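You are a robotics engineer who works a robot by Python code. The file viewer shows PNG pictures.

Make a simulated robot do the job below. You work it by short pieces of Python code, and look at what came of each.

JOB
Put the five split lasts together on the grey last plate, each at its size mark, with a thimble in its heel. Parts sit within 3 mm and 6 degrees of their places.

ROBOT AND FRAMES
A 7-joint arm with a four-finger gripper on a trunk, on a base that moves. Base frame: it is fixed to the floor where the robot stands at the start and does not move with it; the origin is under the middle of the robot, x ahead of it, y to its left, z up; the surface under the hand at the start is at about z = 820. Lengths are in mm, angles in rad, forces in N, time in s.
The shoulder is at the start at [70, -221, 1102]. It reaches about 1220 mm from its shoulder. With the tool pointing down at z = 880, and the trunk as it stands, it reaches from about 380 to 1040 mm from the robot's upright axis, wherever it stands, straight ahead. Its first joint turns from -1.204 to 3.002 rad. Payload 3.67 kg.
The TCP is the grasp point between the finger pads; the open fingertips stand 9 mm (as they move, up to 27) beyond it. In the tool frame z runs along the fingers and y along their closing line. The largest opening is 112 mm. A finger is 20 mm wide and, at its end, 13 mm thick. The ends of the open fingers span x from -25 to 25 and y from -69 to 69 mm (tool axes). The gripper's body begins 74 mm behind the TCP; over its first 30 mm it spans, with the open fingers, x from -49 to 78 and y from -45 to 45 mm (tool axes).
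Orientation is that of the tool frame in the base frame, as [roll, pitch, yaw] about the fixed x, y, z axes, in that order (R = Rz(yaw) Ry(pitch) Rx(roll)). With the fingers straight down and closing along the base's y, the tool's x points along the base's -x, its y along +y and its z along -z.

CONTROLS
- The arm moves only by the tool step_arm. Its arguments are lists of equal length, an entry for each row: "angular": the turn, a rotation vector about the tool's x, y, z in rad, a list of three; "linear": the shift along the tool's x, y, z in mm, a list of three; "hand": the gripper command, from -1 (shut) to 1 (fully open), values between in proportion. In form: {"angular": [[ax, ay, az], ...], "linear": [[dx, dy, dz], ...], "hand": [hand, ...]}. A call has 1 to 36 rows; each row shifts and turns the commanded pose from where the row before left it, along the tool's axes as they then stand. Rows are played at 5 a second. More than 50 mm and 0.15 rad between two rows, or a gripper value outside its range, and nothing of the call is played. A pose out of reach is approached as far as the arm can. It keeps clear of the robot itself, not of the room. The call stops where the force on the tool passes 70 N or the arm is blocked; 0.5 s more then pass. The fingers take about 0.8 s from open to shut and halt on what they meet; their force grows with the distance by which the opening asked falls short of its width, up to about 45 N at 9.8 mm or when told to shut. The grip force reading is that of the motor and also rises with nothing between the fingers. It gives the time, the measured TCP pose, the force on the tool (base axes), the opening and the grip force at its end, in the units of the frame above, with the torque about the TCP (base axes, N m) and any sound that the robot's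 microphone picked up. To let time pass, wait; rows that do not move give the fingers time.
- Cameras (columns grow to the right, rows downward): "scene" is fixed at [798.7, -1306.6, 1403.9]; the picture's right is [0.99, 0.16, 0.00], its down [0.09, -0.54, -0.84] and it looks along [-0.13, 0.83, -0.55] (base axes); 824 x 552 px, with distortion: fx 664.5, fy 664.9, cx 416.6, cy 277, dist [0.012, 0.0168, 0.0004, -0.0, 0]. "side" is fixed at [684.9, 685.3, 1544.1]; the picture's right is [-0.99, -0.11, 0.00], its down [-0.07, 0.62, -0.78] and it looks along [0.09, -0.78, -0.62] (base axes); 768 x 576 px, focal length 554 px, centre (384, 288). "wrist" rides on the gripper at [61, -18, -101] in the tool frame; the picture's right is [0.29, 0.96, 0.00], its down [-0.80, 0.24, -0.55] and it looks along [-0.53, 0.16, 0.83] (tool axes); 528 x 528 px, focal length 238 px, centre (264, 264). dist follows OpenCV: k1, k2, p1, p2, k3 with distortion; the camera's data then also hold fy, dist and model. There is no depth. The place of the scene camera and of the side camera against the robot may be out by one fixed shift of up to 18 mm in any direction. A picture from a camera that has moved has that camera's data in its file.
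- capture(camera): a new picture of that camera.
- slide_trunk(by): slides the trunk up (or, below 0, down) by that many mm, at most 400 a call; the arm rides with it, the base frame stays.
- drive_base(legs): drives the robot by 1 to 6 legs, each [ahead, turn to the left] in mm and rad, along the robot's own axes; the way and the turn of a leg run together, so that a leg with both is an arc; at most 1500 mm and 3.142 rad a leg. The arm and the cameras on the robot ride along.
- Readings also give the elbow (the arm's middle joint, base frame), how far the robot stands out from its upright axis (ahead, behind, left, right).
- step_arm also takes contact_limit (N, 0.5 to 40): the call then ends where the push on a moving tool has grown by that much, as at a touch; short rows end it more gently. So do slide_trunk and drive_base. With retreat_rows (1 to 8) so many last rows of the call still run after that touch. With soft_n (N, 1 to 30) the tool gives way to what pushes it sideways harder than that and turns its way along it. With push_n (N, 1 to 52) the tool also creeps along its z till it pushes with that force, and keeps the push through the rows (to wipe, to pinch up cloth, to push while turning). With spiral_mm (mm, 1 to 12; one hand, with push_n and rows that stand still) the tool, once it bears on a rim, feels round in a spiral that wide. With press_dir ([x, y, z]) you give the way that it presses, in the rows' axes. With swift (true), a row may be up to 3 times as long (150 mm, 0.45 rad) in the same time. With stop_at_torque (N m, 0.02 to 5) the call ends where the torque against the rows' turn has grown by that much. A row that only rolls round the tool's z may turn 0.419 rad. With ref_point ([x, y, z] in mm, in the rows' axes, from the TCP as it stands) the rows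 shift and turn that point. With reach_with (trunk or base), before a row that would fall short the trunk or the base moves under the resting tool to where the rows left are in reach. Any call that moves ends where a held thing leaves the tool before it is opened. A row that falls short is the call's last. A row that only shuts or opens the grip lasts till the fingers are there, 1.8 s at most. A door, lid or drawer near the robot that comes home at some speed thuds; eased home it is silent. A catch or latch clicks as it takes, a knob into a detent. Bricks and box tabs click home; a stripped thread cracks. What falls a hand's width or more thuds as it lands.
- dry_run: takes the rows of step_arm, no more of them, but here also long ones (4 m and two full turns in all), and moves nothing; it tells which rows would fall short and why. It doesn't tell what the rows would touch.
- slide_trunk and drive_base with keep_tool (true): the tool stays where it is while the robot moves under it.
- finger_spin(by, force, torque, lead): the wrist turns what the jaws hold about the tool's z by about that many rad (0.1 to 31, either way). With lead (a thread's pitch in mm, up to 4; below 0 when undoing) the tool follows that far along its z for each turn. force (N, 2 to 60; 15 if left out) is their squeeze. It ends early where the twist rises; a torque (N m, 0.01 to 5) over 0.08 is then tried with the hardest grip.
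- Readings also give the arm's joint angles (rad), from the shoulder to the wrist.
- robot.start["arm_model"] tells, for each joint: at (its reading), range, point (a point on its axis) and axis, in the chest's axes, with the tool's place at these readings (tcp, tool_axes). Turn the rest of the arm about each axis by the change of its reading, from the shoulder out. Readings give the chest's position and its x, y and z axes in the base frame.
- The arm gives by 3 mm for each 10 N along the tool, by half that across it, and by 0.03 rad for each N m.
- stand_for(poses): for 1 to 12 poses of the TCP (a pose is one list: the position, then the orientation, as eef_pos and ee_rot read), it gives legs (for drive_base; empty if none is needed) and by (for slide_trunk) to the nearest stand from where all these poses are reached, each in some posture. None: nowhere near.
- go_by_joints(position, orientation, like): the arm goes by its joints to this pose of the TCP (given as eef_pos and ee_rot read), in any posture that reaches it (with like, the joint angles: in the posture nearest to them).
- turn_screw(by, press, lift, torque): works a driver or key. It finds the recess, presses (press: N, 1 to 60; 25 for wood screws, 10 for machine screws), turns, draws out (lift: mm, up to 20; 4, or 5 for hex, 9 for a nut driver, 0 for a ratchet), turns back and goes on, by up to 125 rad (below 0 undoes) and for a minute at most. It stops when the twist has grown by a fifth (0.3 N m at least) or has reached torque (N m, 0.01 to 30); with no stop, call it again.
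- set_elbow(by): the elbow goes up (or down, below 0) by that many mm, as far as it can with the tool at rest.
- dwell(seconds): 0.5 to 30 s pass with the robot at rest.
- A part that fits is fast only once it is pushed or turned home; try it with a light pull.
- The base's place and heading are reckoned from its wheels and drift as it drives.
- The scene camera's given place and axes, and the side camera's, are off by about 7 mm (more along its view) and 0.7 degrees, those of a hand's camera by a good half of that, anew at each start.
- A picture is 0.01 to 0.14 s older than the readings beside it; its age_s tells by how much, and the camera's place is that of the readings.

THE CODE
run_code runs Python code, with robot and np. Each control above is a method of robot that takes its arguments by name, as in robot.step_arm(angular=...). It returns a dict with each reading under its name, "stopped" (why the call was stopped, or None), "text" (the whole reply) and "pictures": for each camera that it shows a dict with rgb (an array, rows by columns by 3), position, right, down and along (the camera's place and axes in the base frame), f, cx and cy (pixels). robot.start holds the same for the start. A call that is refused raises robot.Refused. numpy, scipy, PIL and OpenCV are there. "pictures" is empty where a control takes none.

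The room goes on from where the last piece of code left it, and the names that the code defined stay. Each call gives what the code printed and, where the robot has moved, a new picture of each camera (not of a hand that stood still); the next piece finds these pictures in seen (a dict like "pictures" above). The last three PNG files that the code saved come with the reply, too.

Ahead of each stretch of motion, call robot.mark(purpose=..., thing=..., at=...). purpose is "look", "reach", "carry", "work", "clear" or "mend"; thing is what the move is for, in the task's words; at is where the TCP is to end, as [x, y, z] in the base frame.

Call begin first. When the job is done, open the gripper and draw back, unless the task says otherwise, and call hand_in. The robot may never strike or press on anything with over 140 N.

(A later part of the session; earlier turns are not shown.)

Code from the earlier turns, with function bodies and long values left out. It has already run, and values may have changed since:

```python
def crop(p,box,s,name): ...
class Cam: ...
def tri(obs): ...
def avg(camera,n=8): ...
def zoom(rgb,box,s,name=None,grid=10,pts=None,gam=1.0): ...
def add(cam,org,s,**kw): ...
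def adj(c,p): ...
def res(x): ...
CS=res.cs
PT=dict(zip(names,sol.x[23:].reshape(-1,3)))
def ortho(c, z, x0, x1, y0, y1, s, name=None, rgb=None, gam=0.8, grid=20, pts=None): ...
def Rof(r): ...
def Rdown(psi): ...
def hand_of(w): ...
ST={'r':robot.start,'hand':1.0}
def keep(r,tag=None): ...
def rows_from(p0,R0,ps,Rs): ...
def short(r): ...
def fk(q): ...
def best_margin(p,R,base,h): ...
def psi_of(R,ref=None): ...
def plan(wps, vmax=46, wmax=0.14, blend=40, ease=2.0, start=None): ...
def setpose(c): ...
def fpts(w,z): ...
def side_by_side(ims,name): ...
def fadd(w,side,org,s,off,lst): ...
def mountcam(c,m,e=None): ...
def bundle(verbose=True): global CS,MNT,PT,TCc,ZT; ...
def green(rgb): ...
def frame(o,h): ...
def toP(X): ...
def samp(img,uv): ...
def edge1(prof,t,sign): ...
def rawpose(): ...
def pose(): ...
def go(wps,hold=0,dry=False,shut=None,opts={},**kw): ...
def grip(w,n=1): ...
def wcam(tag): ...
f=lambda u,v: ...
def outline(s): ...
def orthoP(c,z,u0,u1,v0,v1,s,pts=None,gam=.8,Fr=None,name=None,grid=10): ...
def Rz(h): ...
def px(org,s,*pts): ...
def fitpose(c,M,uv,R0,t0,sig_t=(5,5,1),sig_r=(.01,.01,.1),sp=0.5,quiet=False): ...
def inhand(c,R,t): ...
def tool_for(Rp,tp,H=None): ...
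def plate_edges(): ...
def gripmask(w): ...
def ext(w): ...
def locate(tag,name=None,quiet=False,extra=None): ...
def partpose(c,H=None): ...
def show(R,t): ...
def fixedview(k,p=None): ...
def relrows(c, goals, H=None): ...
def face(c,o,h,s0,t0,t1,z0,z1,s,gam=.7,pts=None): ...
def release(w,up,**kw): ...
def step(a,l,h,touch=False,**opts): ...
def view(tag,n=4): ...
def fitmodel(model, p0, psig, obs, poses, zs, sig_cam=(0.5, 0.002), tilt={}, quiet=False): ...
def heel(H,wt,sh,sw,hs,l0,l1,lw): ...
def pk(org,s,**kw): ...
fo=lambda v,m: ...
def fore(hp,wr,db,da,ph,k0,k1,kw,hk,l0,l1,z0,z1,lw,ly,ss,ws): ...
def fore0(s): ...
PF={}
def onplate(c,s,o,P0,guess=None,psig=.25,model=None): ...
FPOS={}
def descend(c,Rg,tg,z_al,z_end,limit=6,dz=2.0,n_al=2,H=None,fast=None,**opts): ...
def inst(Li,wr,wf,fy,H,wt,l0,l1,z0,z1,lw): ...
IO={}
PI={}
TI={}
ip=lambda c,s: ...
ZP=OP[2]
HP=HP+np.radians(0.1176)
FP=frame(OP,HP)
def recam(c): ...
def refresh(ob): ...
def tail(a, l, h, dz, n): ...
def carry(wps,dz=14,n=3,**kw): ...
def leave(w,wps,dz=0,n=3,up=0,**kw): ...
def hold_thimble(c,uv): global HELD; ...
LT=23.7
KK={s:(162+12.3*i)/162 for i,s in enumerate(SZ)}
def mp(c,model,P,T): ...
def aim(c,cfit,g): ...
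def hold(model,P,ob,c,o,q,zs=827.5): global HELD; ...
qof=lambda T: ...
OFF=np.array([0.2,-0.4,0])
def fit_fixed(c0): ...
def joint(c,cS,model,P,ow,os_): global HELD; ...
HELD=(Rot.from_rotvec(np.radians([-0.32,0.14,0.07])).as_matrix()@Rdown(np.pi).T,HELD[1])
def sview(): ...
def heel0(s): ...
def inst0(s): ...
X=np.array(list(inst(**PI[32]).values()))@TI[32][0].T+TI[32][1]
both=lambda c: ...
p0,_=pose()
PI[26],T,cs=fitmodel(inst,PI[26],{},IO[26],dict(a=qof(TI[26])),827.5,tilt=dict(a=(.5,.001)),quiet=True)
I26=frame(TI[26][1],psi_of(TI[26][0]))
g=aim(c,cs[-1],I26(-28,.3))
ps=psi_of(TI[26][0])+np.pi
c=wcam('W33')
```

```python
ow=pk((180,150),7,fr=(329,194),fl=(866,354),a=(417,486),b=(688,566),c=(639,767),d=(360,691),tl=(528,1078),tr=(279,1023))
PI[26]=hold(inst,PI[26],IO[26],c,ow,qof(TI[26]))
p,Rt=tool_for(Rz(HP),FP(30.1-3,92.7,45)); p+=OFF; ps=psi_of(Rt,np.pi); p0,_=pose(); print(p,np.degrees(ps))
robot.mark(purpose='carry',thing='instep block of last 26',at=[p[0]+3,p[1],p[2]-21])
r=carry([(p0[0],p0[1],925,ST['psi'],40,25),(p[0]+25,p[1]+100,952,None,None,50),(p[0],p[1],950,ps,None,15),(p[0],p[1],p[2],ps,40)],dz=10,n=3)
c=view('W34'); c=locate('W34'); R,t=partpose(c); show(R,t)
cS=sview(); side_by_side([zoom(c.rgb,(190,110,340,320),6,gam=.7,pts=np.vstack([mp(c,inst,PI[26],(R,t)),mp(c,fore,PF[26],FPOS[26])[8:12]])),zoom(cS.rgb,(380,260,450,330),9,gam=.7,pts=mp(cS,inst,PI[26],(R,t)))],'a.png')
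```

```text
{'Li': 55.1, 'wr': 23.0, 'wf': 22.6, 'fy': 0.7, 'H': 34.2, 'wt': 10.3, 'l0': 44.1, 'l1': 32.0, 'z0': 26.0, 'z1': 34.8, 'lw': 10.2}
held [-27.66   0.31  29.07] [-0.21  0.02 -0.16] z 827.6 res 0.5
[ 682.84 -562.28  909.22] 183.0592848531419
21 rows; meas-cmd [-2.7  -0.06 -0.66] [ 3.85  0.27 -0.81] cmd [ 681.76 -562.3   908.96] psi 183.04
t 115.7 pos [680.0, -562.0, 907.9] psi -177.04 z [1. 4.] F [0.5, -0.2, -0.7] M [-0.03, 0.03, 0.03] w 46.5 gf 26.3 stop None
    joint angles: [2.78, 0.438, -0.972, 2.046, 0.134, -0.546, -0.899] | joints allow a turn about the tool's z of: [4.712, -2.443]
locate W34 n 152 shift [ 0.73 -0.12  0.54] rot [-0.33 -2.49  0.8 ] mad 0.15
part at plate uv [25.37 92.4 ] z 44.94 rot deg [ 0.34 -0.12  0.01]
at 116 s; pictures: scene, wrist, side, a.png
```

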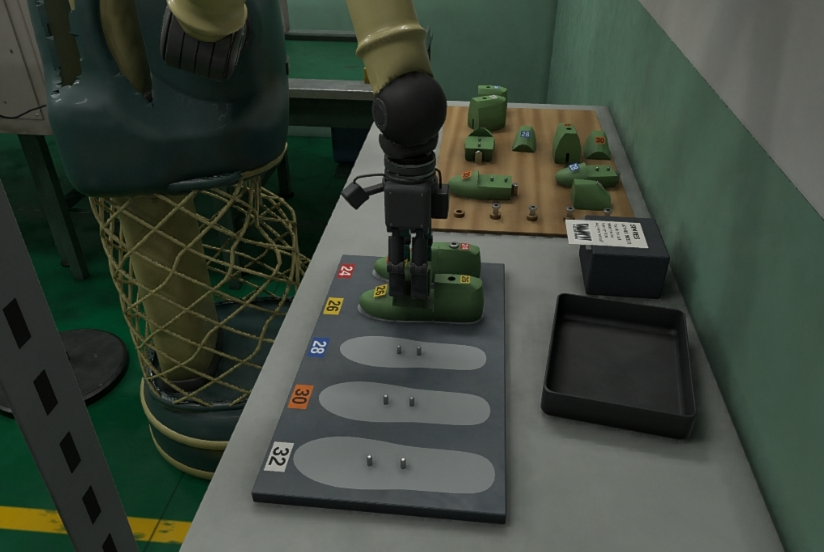

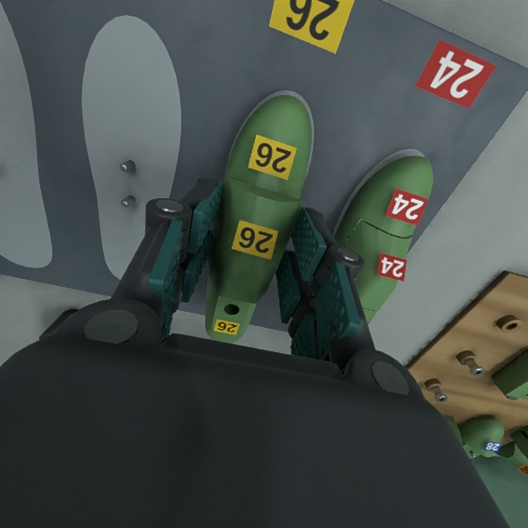

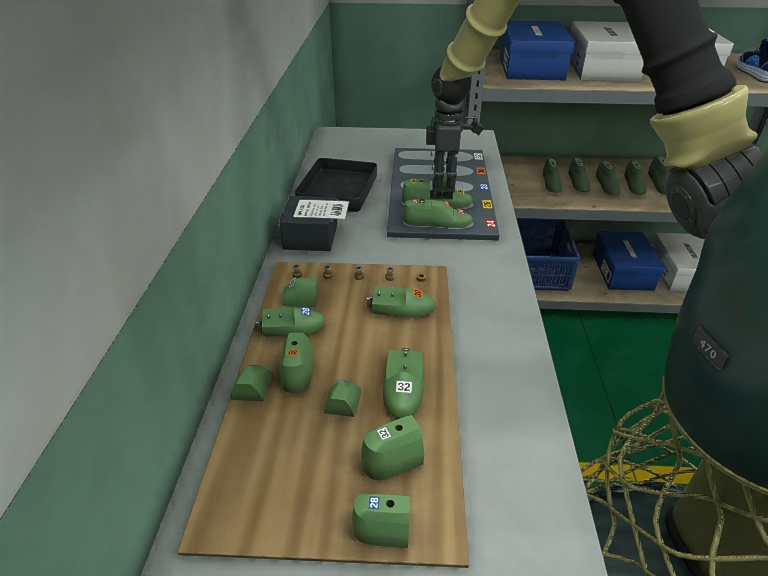

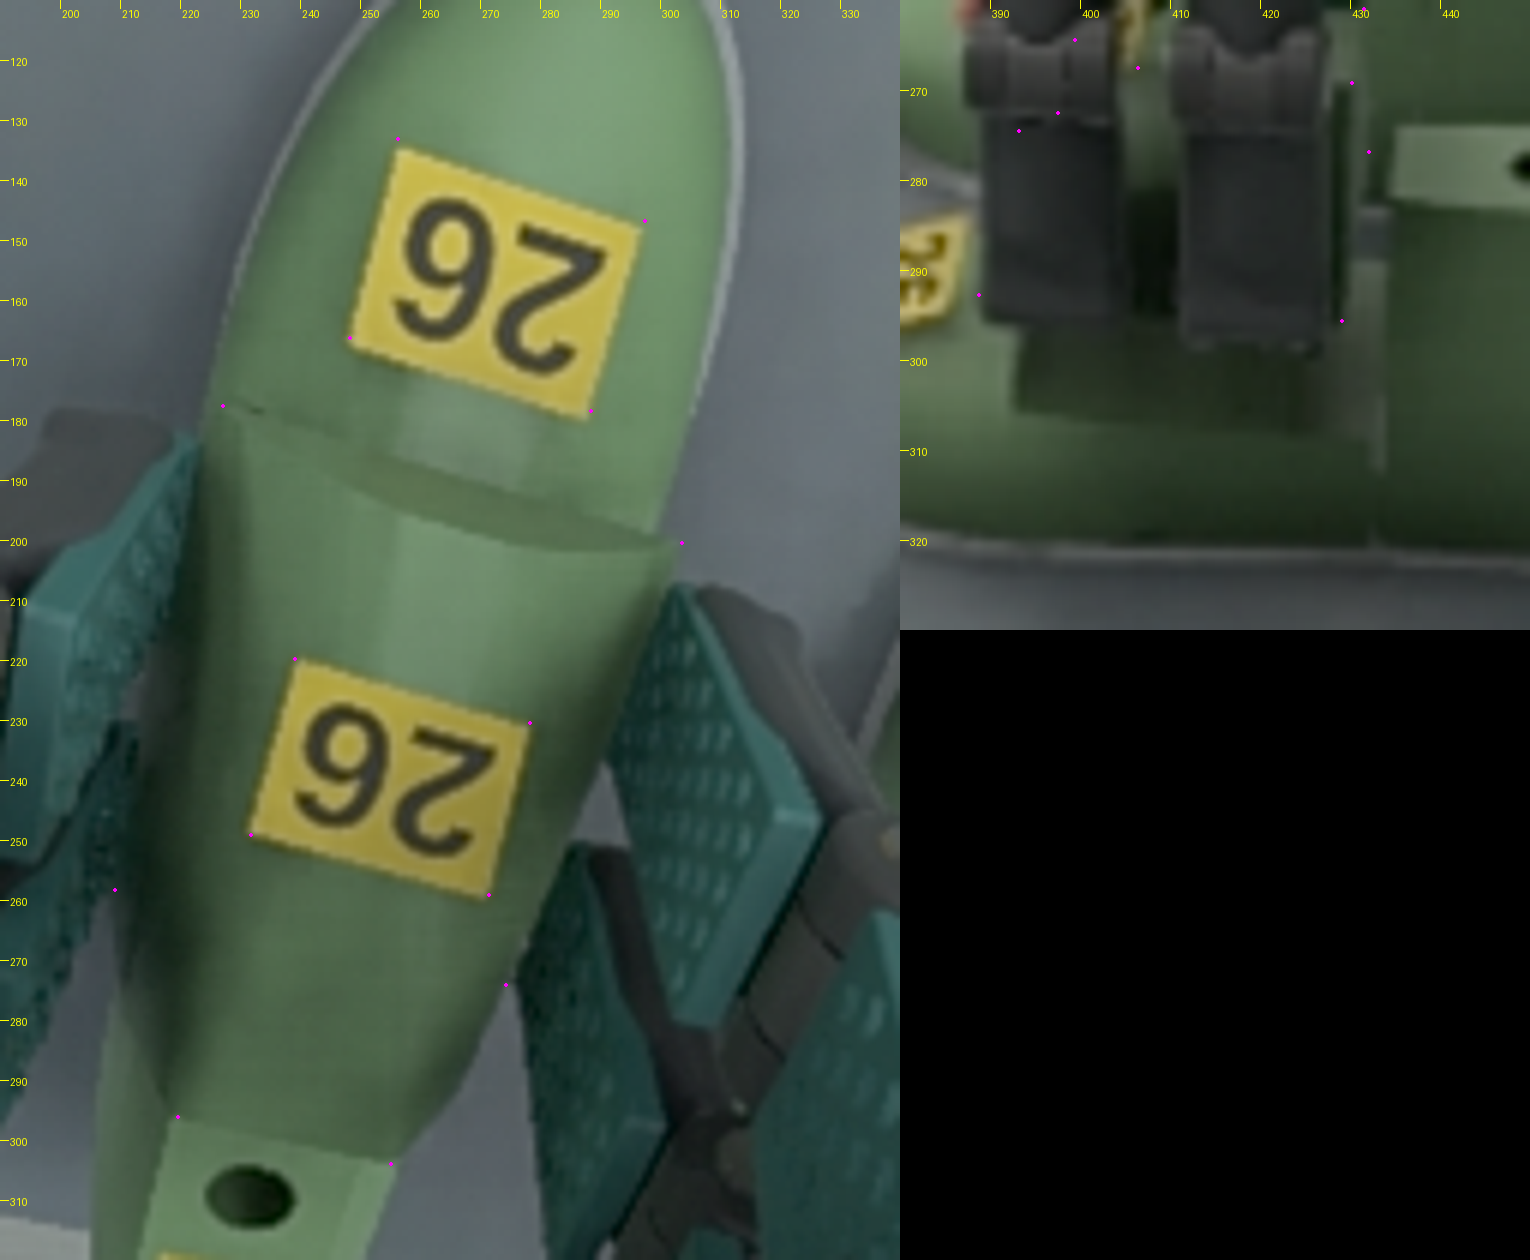

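```python
r=descend(c,Rz(HP+np.radians(.1)),FP(30.7,92.6,23.8),19.5,-3,n_al=3,fast=(14,8,3))
c=view('W35'); c=locate('W35'); R,t=partpose(c); show(R,t)
cS=sview(); side_by_side([zoom(c.rgb,(190,120,340,330),5,gam=.7,pts=mp(c,inst,PI[26],(R,t))),zoom(cS.rgb,(370,260,480,335),8,gam=.7)],'a.png')
```

```text
correction [ 5.32  0.5  -1.64] [-0.34  0.1   0.09]
14 rows; meas-cmd [-1.61 -0.03  4.31] [ 1.22 -2.6  -1.33] cmd [ 685.46 -561.73  889.17] psi 183.07
t 119.0 pos [686.2, -561.4, 889.4] psi -176.99 z [ 0. -5.] F [-1.4, 0.3, 2.1] M [0.07, 0.03, 0.01] w 46.5 gf 26.2 stop stopped in row 14: the force on the tool changed by as much as was asked; the commanded pose now lies on the row's line, as far along as the tool got
    joint angles: [2.752, 0.464, -0.949, 2.04, 0.134, -0.508, -0.892] | joints allow a turn about the tool's z of: [4.712, -2.618] | stopped in row 14: the force on the tool changed by as much as was asked; the commanded pose now lies on the row's line, as far along as the tool got
height over seat by readings 1.7
locate W35 n 117 shift [ 0.38  0.49 -0.38] rot [-0.27 -4.57  0.12] mad 0.15
part at plate uv [30.47 93.16] z 24.70 rot deg [-0.02 -0.25  0.01]
at 119 s; pictures: scene, wrist, side, a.png
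```

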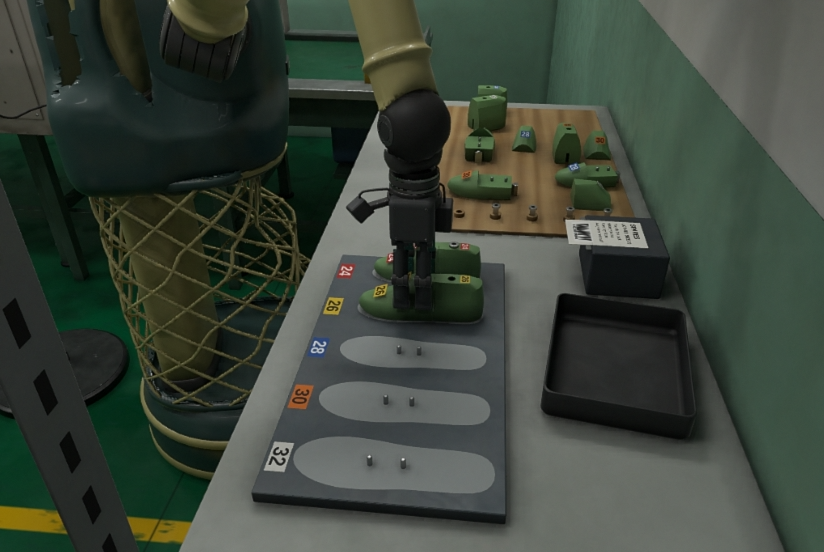

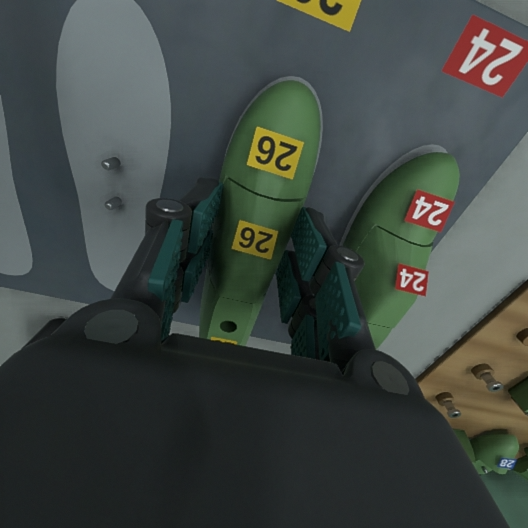

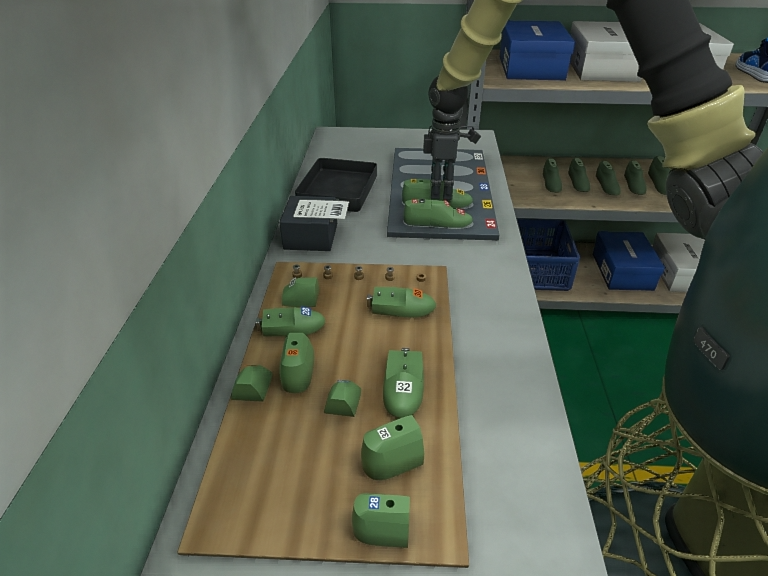

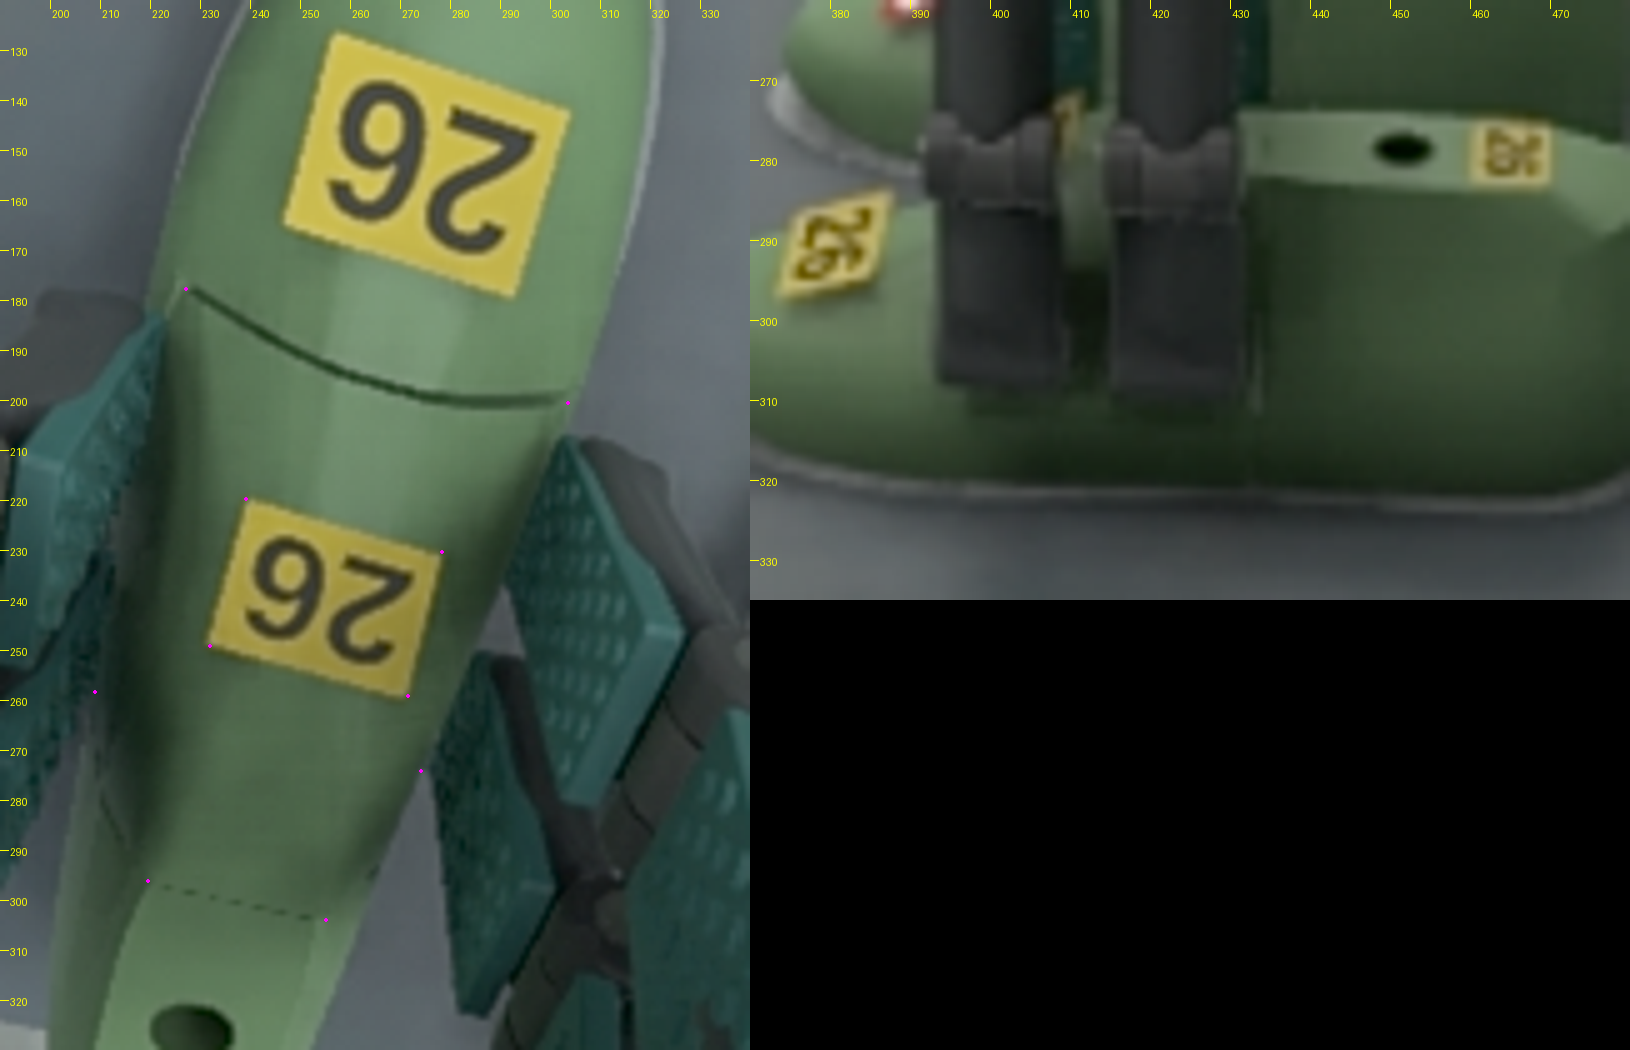

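```python
def to_thimble(k,w,ztop,via=[]):
    global ps
    ps=np.pi+HP; g=PT[k]-Rdown(ps)@[15,0,0]; p0,_=pose()
    robot.mark(purpose='reach',thing='thimble',at=[g[0],g[1],874])
    return leave(w,[(p0[0],p0[1],ztop,ST['psi'],w,25)]+via+[(g[0],g[1]-10,ztop-8,ps,32,25),(g[0],g[1],886,ps,27)],dz=8,n=2)
def find_thimble(c,X0):
    # centre of the flange top: fit a circle of the bore to the picture
    G=c.rgb.astype(float).mean(-1); best=None; th=np.linspace(0,2*np.pi,40,endpoint=False); E=np.stack([np.cos(th),np.sin(th),0*th],1)
    for dx in np.arange(-4,4.01,.2):
        for dy in np.arange(-4,4.01,.2):
            X=X0+[dx,dy,0]; rgbs=lambda rr: np.stack([samp(c.rgb[...,j].astype(float),c.proj(X+E*rr)) for j in range(3)],1) if False else samp(G,c.proj(X+E*rr))
            d=rgbs(3.9)-rgbs(2.4); s=np.mean(np.sqrt(np.abs(d))*np.sign(d))
            if best is None or s>best[0]: best=(s,X)
    return best[1]
r=to_thimble('t2',58,940)
c=view('W36'); c=wcam('W36'); X=find_thimble(c,PT['t2']); print(X,PT['t2'])
side_by_side([zoom(c.rgb,(210,160,310,250),8,gam=.7,pts=c.proj(X)),zoom(sview().rgb,(350,265,490,335),5,gam=.7)],'a.png')
```

```text
14 rows; meas-cmd [ 3.34 -1.04 -1.15] [-1.74  3.99  0.23] cmd [ 798.51 -246.24  885.08] psi 183.22
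t 122.7 pos [799.4, -245.6, 885.0] psi -176.76 z [-5. -2.] F [-0.4, -0.4, -0.2] M [0.0, -0.01, -0.01] w 26.8 gf 0.1 stop None
    joint angles: [2.548, 0.084, -0.459, 2.107, 0.393, -0.499, -0.532] | joints allow a turn about the tool's z of: [2.793, -3.84]
[ 781.46 -247.24  850.92] [ 780.86 -246.24  850.92]
at 123 s; pictures: scene, wrist, side, a.png
```

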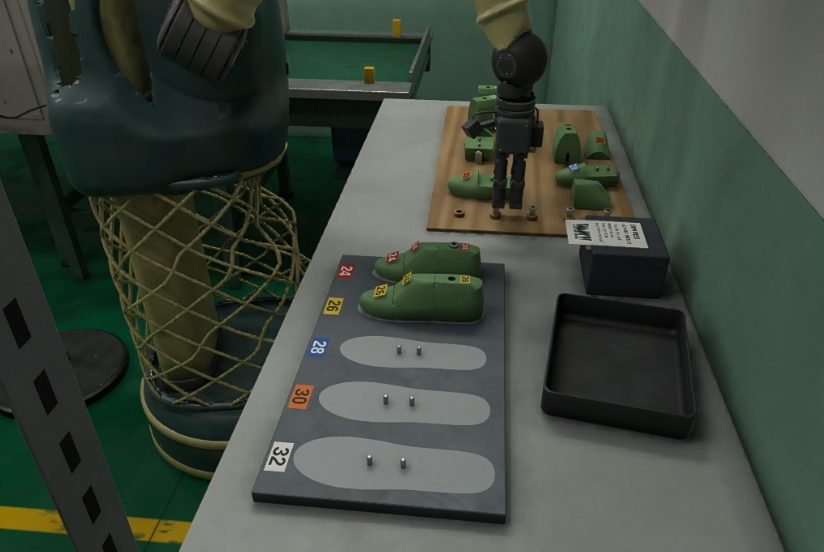

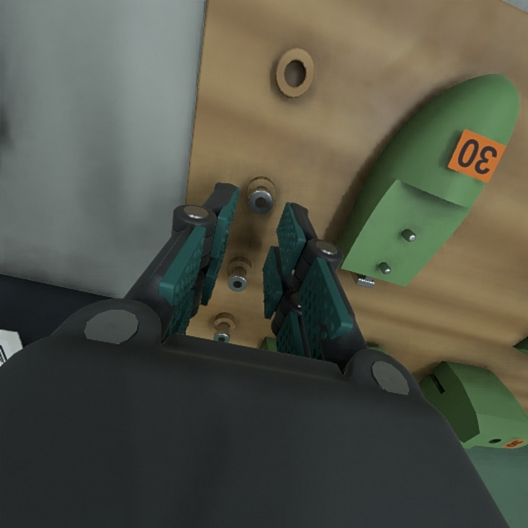

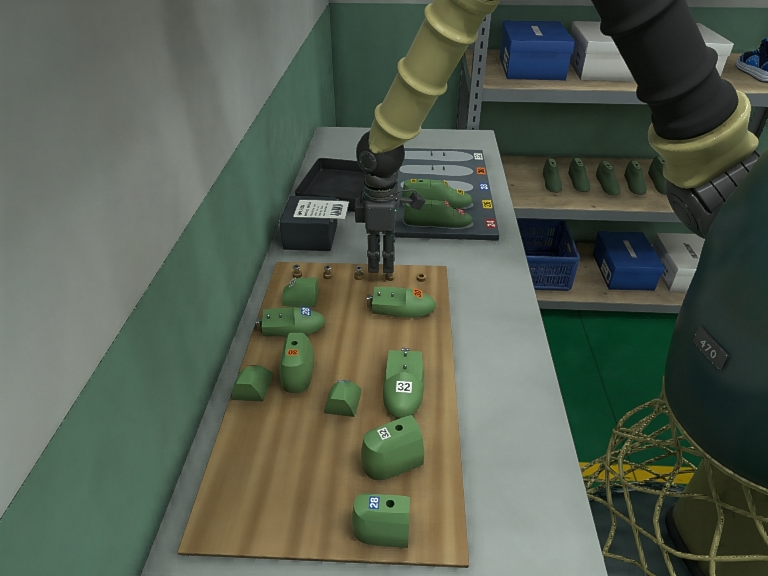

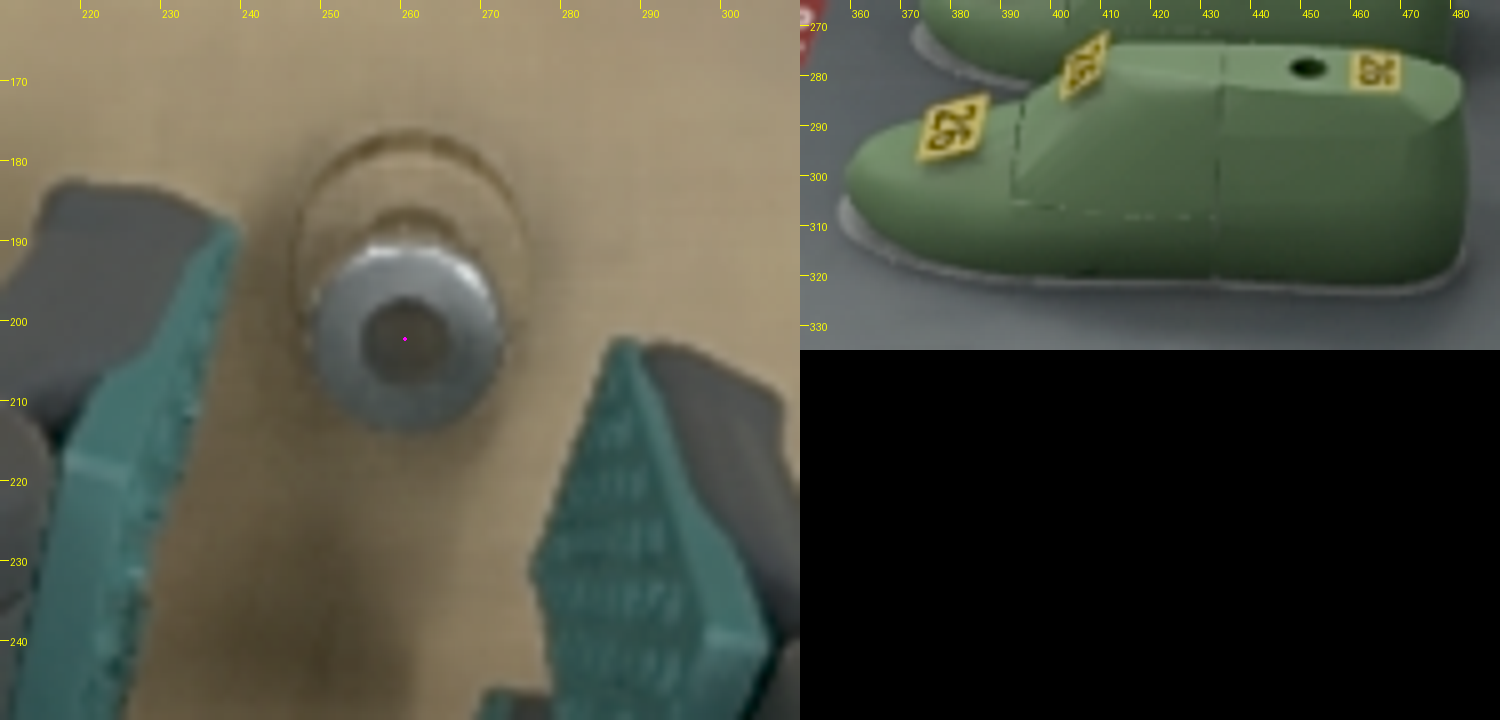

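```python
def take_thimble(c,X,tag):
    g=X-Rdown(ps)@[15,0,0]; g=g+(pose()[0]-c.tp)*[1,1,0]
    r=go([(g[0],g[1],880,ps,25,3),(g[0],g[1],874,ps,24)],vmax=6,ease=1,shut=9)
    assert 13.5<r['grip_width']<16.5 and r['gripper_force']>15
    view(tag); c=wcam(tag); X2=find_thimble(c,c.tp+c.tR@[15,0,22]); hold_thimble(c,c.proj(X2)); return c,X2
def bring_thimble(s,uh,vh,H,tag,via=[]):
    global ps
    p,Rt=tool_for(Rz(HP),FP(uh-.7,vh,H+LT+6)); p+=OFF; ps=psi_of(Rt,np.pi); p0,_=pose()
    robot.mark(purpose='carry',thing='thimble for last %d'%s,at=[p[0],p[1],p[2]-25])
    r=carry([(p0[0],p0[1],p0[2]+16,ST['psi'],9,2),(p0[0],p0[1],p[2]+12,ST['psi'],9,35)]+via+[(p[0],p[1],p[2]+20,ps,None,15),(p[0],p[1],p[2],ps,9)],dz=8,n=2,vmax=42)
    view(tag); c=locate(tag); R,t=partpose(c); show(R,t); cS=sview(); Xs=np.array([t,t-[0,0,LT],FP(uh,vh,H)]); q=cS.proj(Xs[2]).astype(int)
    side_by_side([zoom(c.rgb,(230,165,295,235),12,gam=.7,pts=c.proj(Xs)),zoom(cS.rgb,(q[0]-20,q[1]-28,q[0]+20,q[1]+12),20,gam=.7,pts=cS.proj(Xs))],'a.png'); print('scene: bottom, hole',cS.proj(Xs[1:]),'wrist',c.proj(Xs[1:]))
    return c
print(toP(CS['S'].onz([451.5,278.5],ZP+58.8)),toP(CS['S'].onz([453.4,245.9],ZP+55.2)))
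c,X2=take_thimble(c,X,'W37'); zoom(c.rgb,(230,175,295,240),10,'b.png',gam=.7,pts=c.proj(X2))
c=bring_thimble(26,53.6,92.8,58.8,'W38')
```

```text
[53.6  93.34] [ 50.8  186.53]
4 rows; meas-cmd [-0.69  1.73 -0.67] [-0.29  1.35 -0.39] cmd [ 795.77 -246.19  874.  ] psi 183.22
t 124.1 pos [795.0, -244.6, 873.8] psi -176.93 z [-2.  0.] F [-0.5, -0.1, 3.0] M [-0.03, 0.08, 0.04] w 15.4 gf 24.3 stop None
    joint angles: [2.538, 0.098, -0.45, 2.115, 0.394, -0.469, -0.538] | joints allow a turn about the tool's z of: [3.142, -3.84]
thimble top in tool [16.61 -3.91 22.04]
14 rows; meas-cmd [-0.96  0.07  0.63] [-0.19  1.26 -1.93] cmd [ 752.19 -554.19  945.96] psi 183.17
t 127.4 pos [751.7, -553.2, 946.0] psi -176.93 z [-2.  0.] F [-0.6, 0.6, -0.1] M [0.03, 0.03, 0.03] w 15.4 gf 24.2 stop None
    joint angles: [2.724, 0.396, -0.897, 1.916, 0.154, -0.672, -0.829] | joints allow a turn about the tool's z of: [4.712, -2.618]
locate W38 n 123 shift [ 0.11  1.29 -2.86] rot [-9.84 -0.67  1.16] mad 0.13
part at plate uv [52.29 93.58] z 86.32 rot deg [-0.57  0.04 -0.01]
scene: bottom, hole [[450.63 276.  ]
 [451.48 278.72]] wrist [[254.57 196.18]
 [253.15 195.95]]
at 127 s; pictures: scene, wrist, side, b.png, a.png
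```

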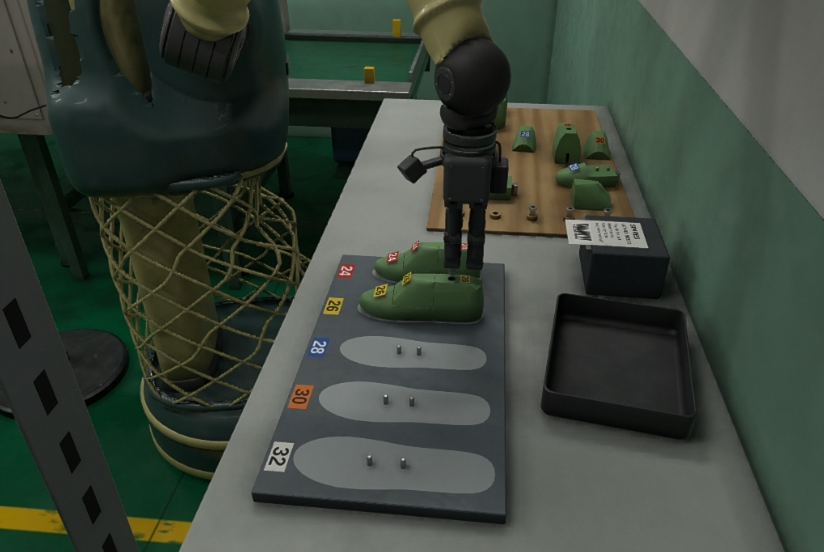

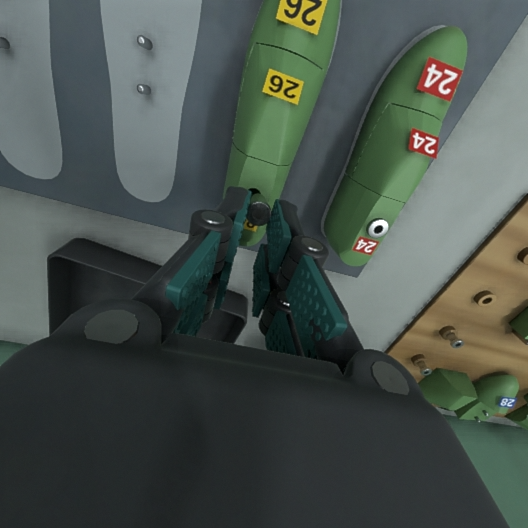

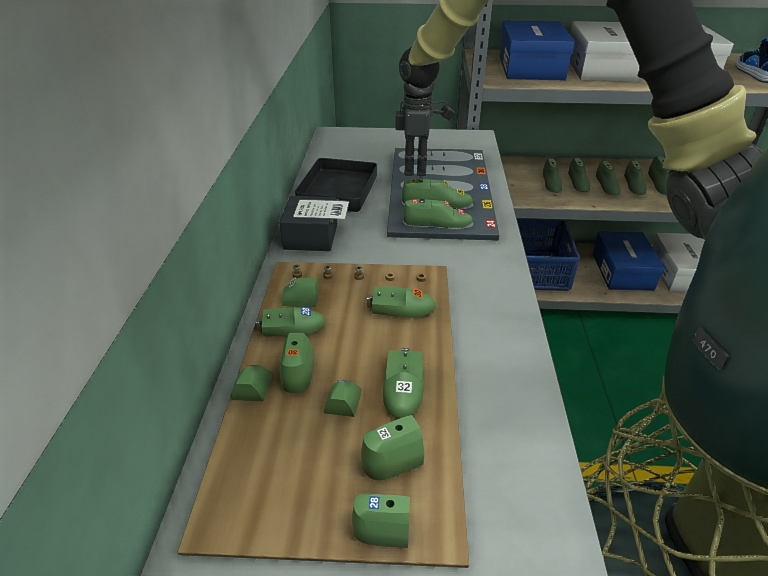

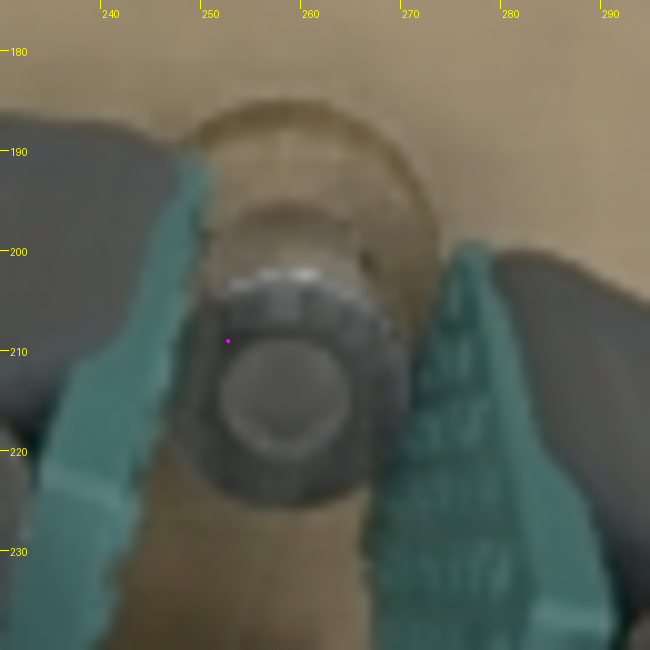

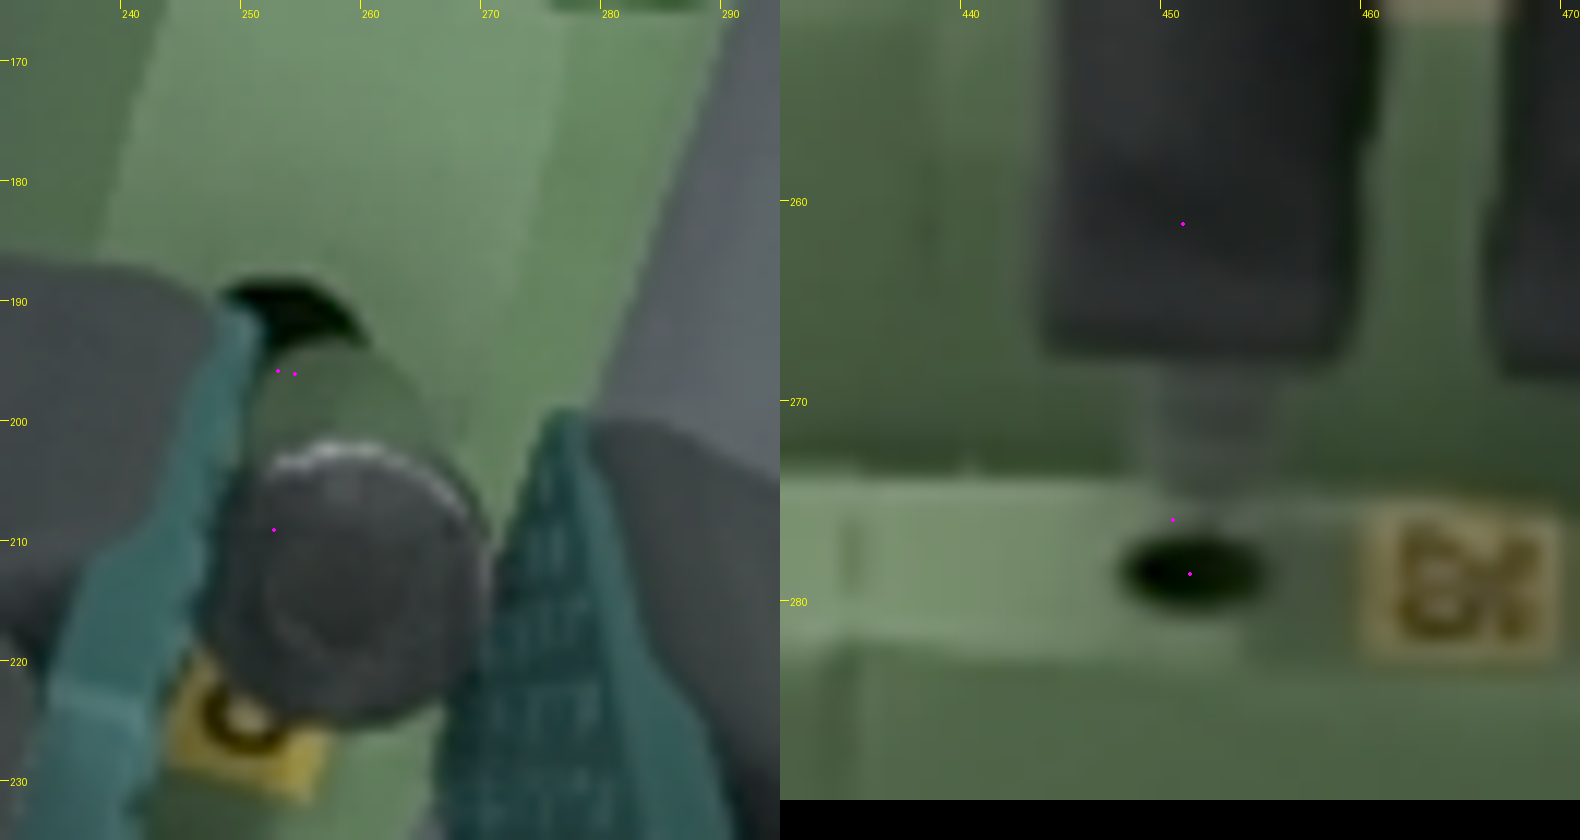

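```python
def insert_thimble(tag,tag2,H,uv_top,uv_bot,uv_hole,du=0):
    global HELD
    c=wcam(tag); cg=c.copy(); top=TCc.onz(uv_top,22.2); top=c.tp+c.tR@top
    bot=c.onz(uv_bot,top[2]-LT); hole=c.onz(uv_hole,ZP+H); print('top',toP(top),'bottom',toP(bot),'hole',toP(hole),'gap',(bot-hole)[2].round(1))
    HELD=(Rdown(np.pi).T,c.tR.T@(bot-c.tp)); R,t=partpose(c)
    tg=hole+[du,0,-(LT-5)]; za=LT-5+min(4,(bot-hole)[2]-.5)
    r=descend(c,Rz(HP),tg,za,-3,limit=4,n_al=3 if np.linalg.norm((bot-hole)[:2])>2.5 else 2,fast=(14,4,4))
    c=view(tag2); cS=sview(); q=cS.proj(hole).astype(int); side_by_side([zoom(c.rgb,(215,150,315,250),7,gam=.7),zoom(cS.rgb,(q[0]-25,q[1]-25,q[0]+25,q[1]+25),14,gam=.7)],'a.png'); return r
r=insert_thimble('W38','W39',58.8,[258.5,214.3],[258.4,200.2],[253.3,196.2],du=-.2)
```

```text
top [54.19 96.45] bottom [53.99 95.87] hole [54.42 92.29] gap 6.5
correction [ 0.43 -3.55 -2.48] [ 0.01 -0.05  0.08]
14 rows; meas-cmd [-0.28  0.84  4.1 ] [ 0.18  0.92 -1.24] cmd [ 752.31 -556.88  921.89] psi 183.20
t 130.5 pos [752.6, -557.0, 923.0] psi -176.93 z [-2.  0.] F [-0.8, 0.1, 0.2] M [-0.04, 0.03, -0.02] w 15.4 gf 24.5 stop stopped in row 13: the force on the tool changed by as much as was asked; the commanded pose now lies on the row's line, as far along as the tool got
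    joint angles: [2.702, 0.428, -0.885, 1.915, 0.152, -0.635, -0.829] | joints allow a turn about the tool's z of: [4.712, -2.618] | stopped in row 13: the force on the tool changed by as much as was asked; the commanded pose now lies on the row's line, as far along as the tool got
height over seat by readings 0.7
at 130 s; pictures: scene, wrist, side, a.png
```

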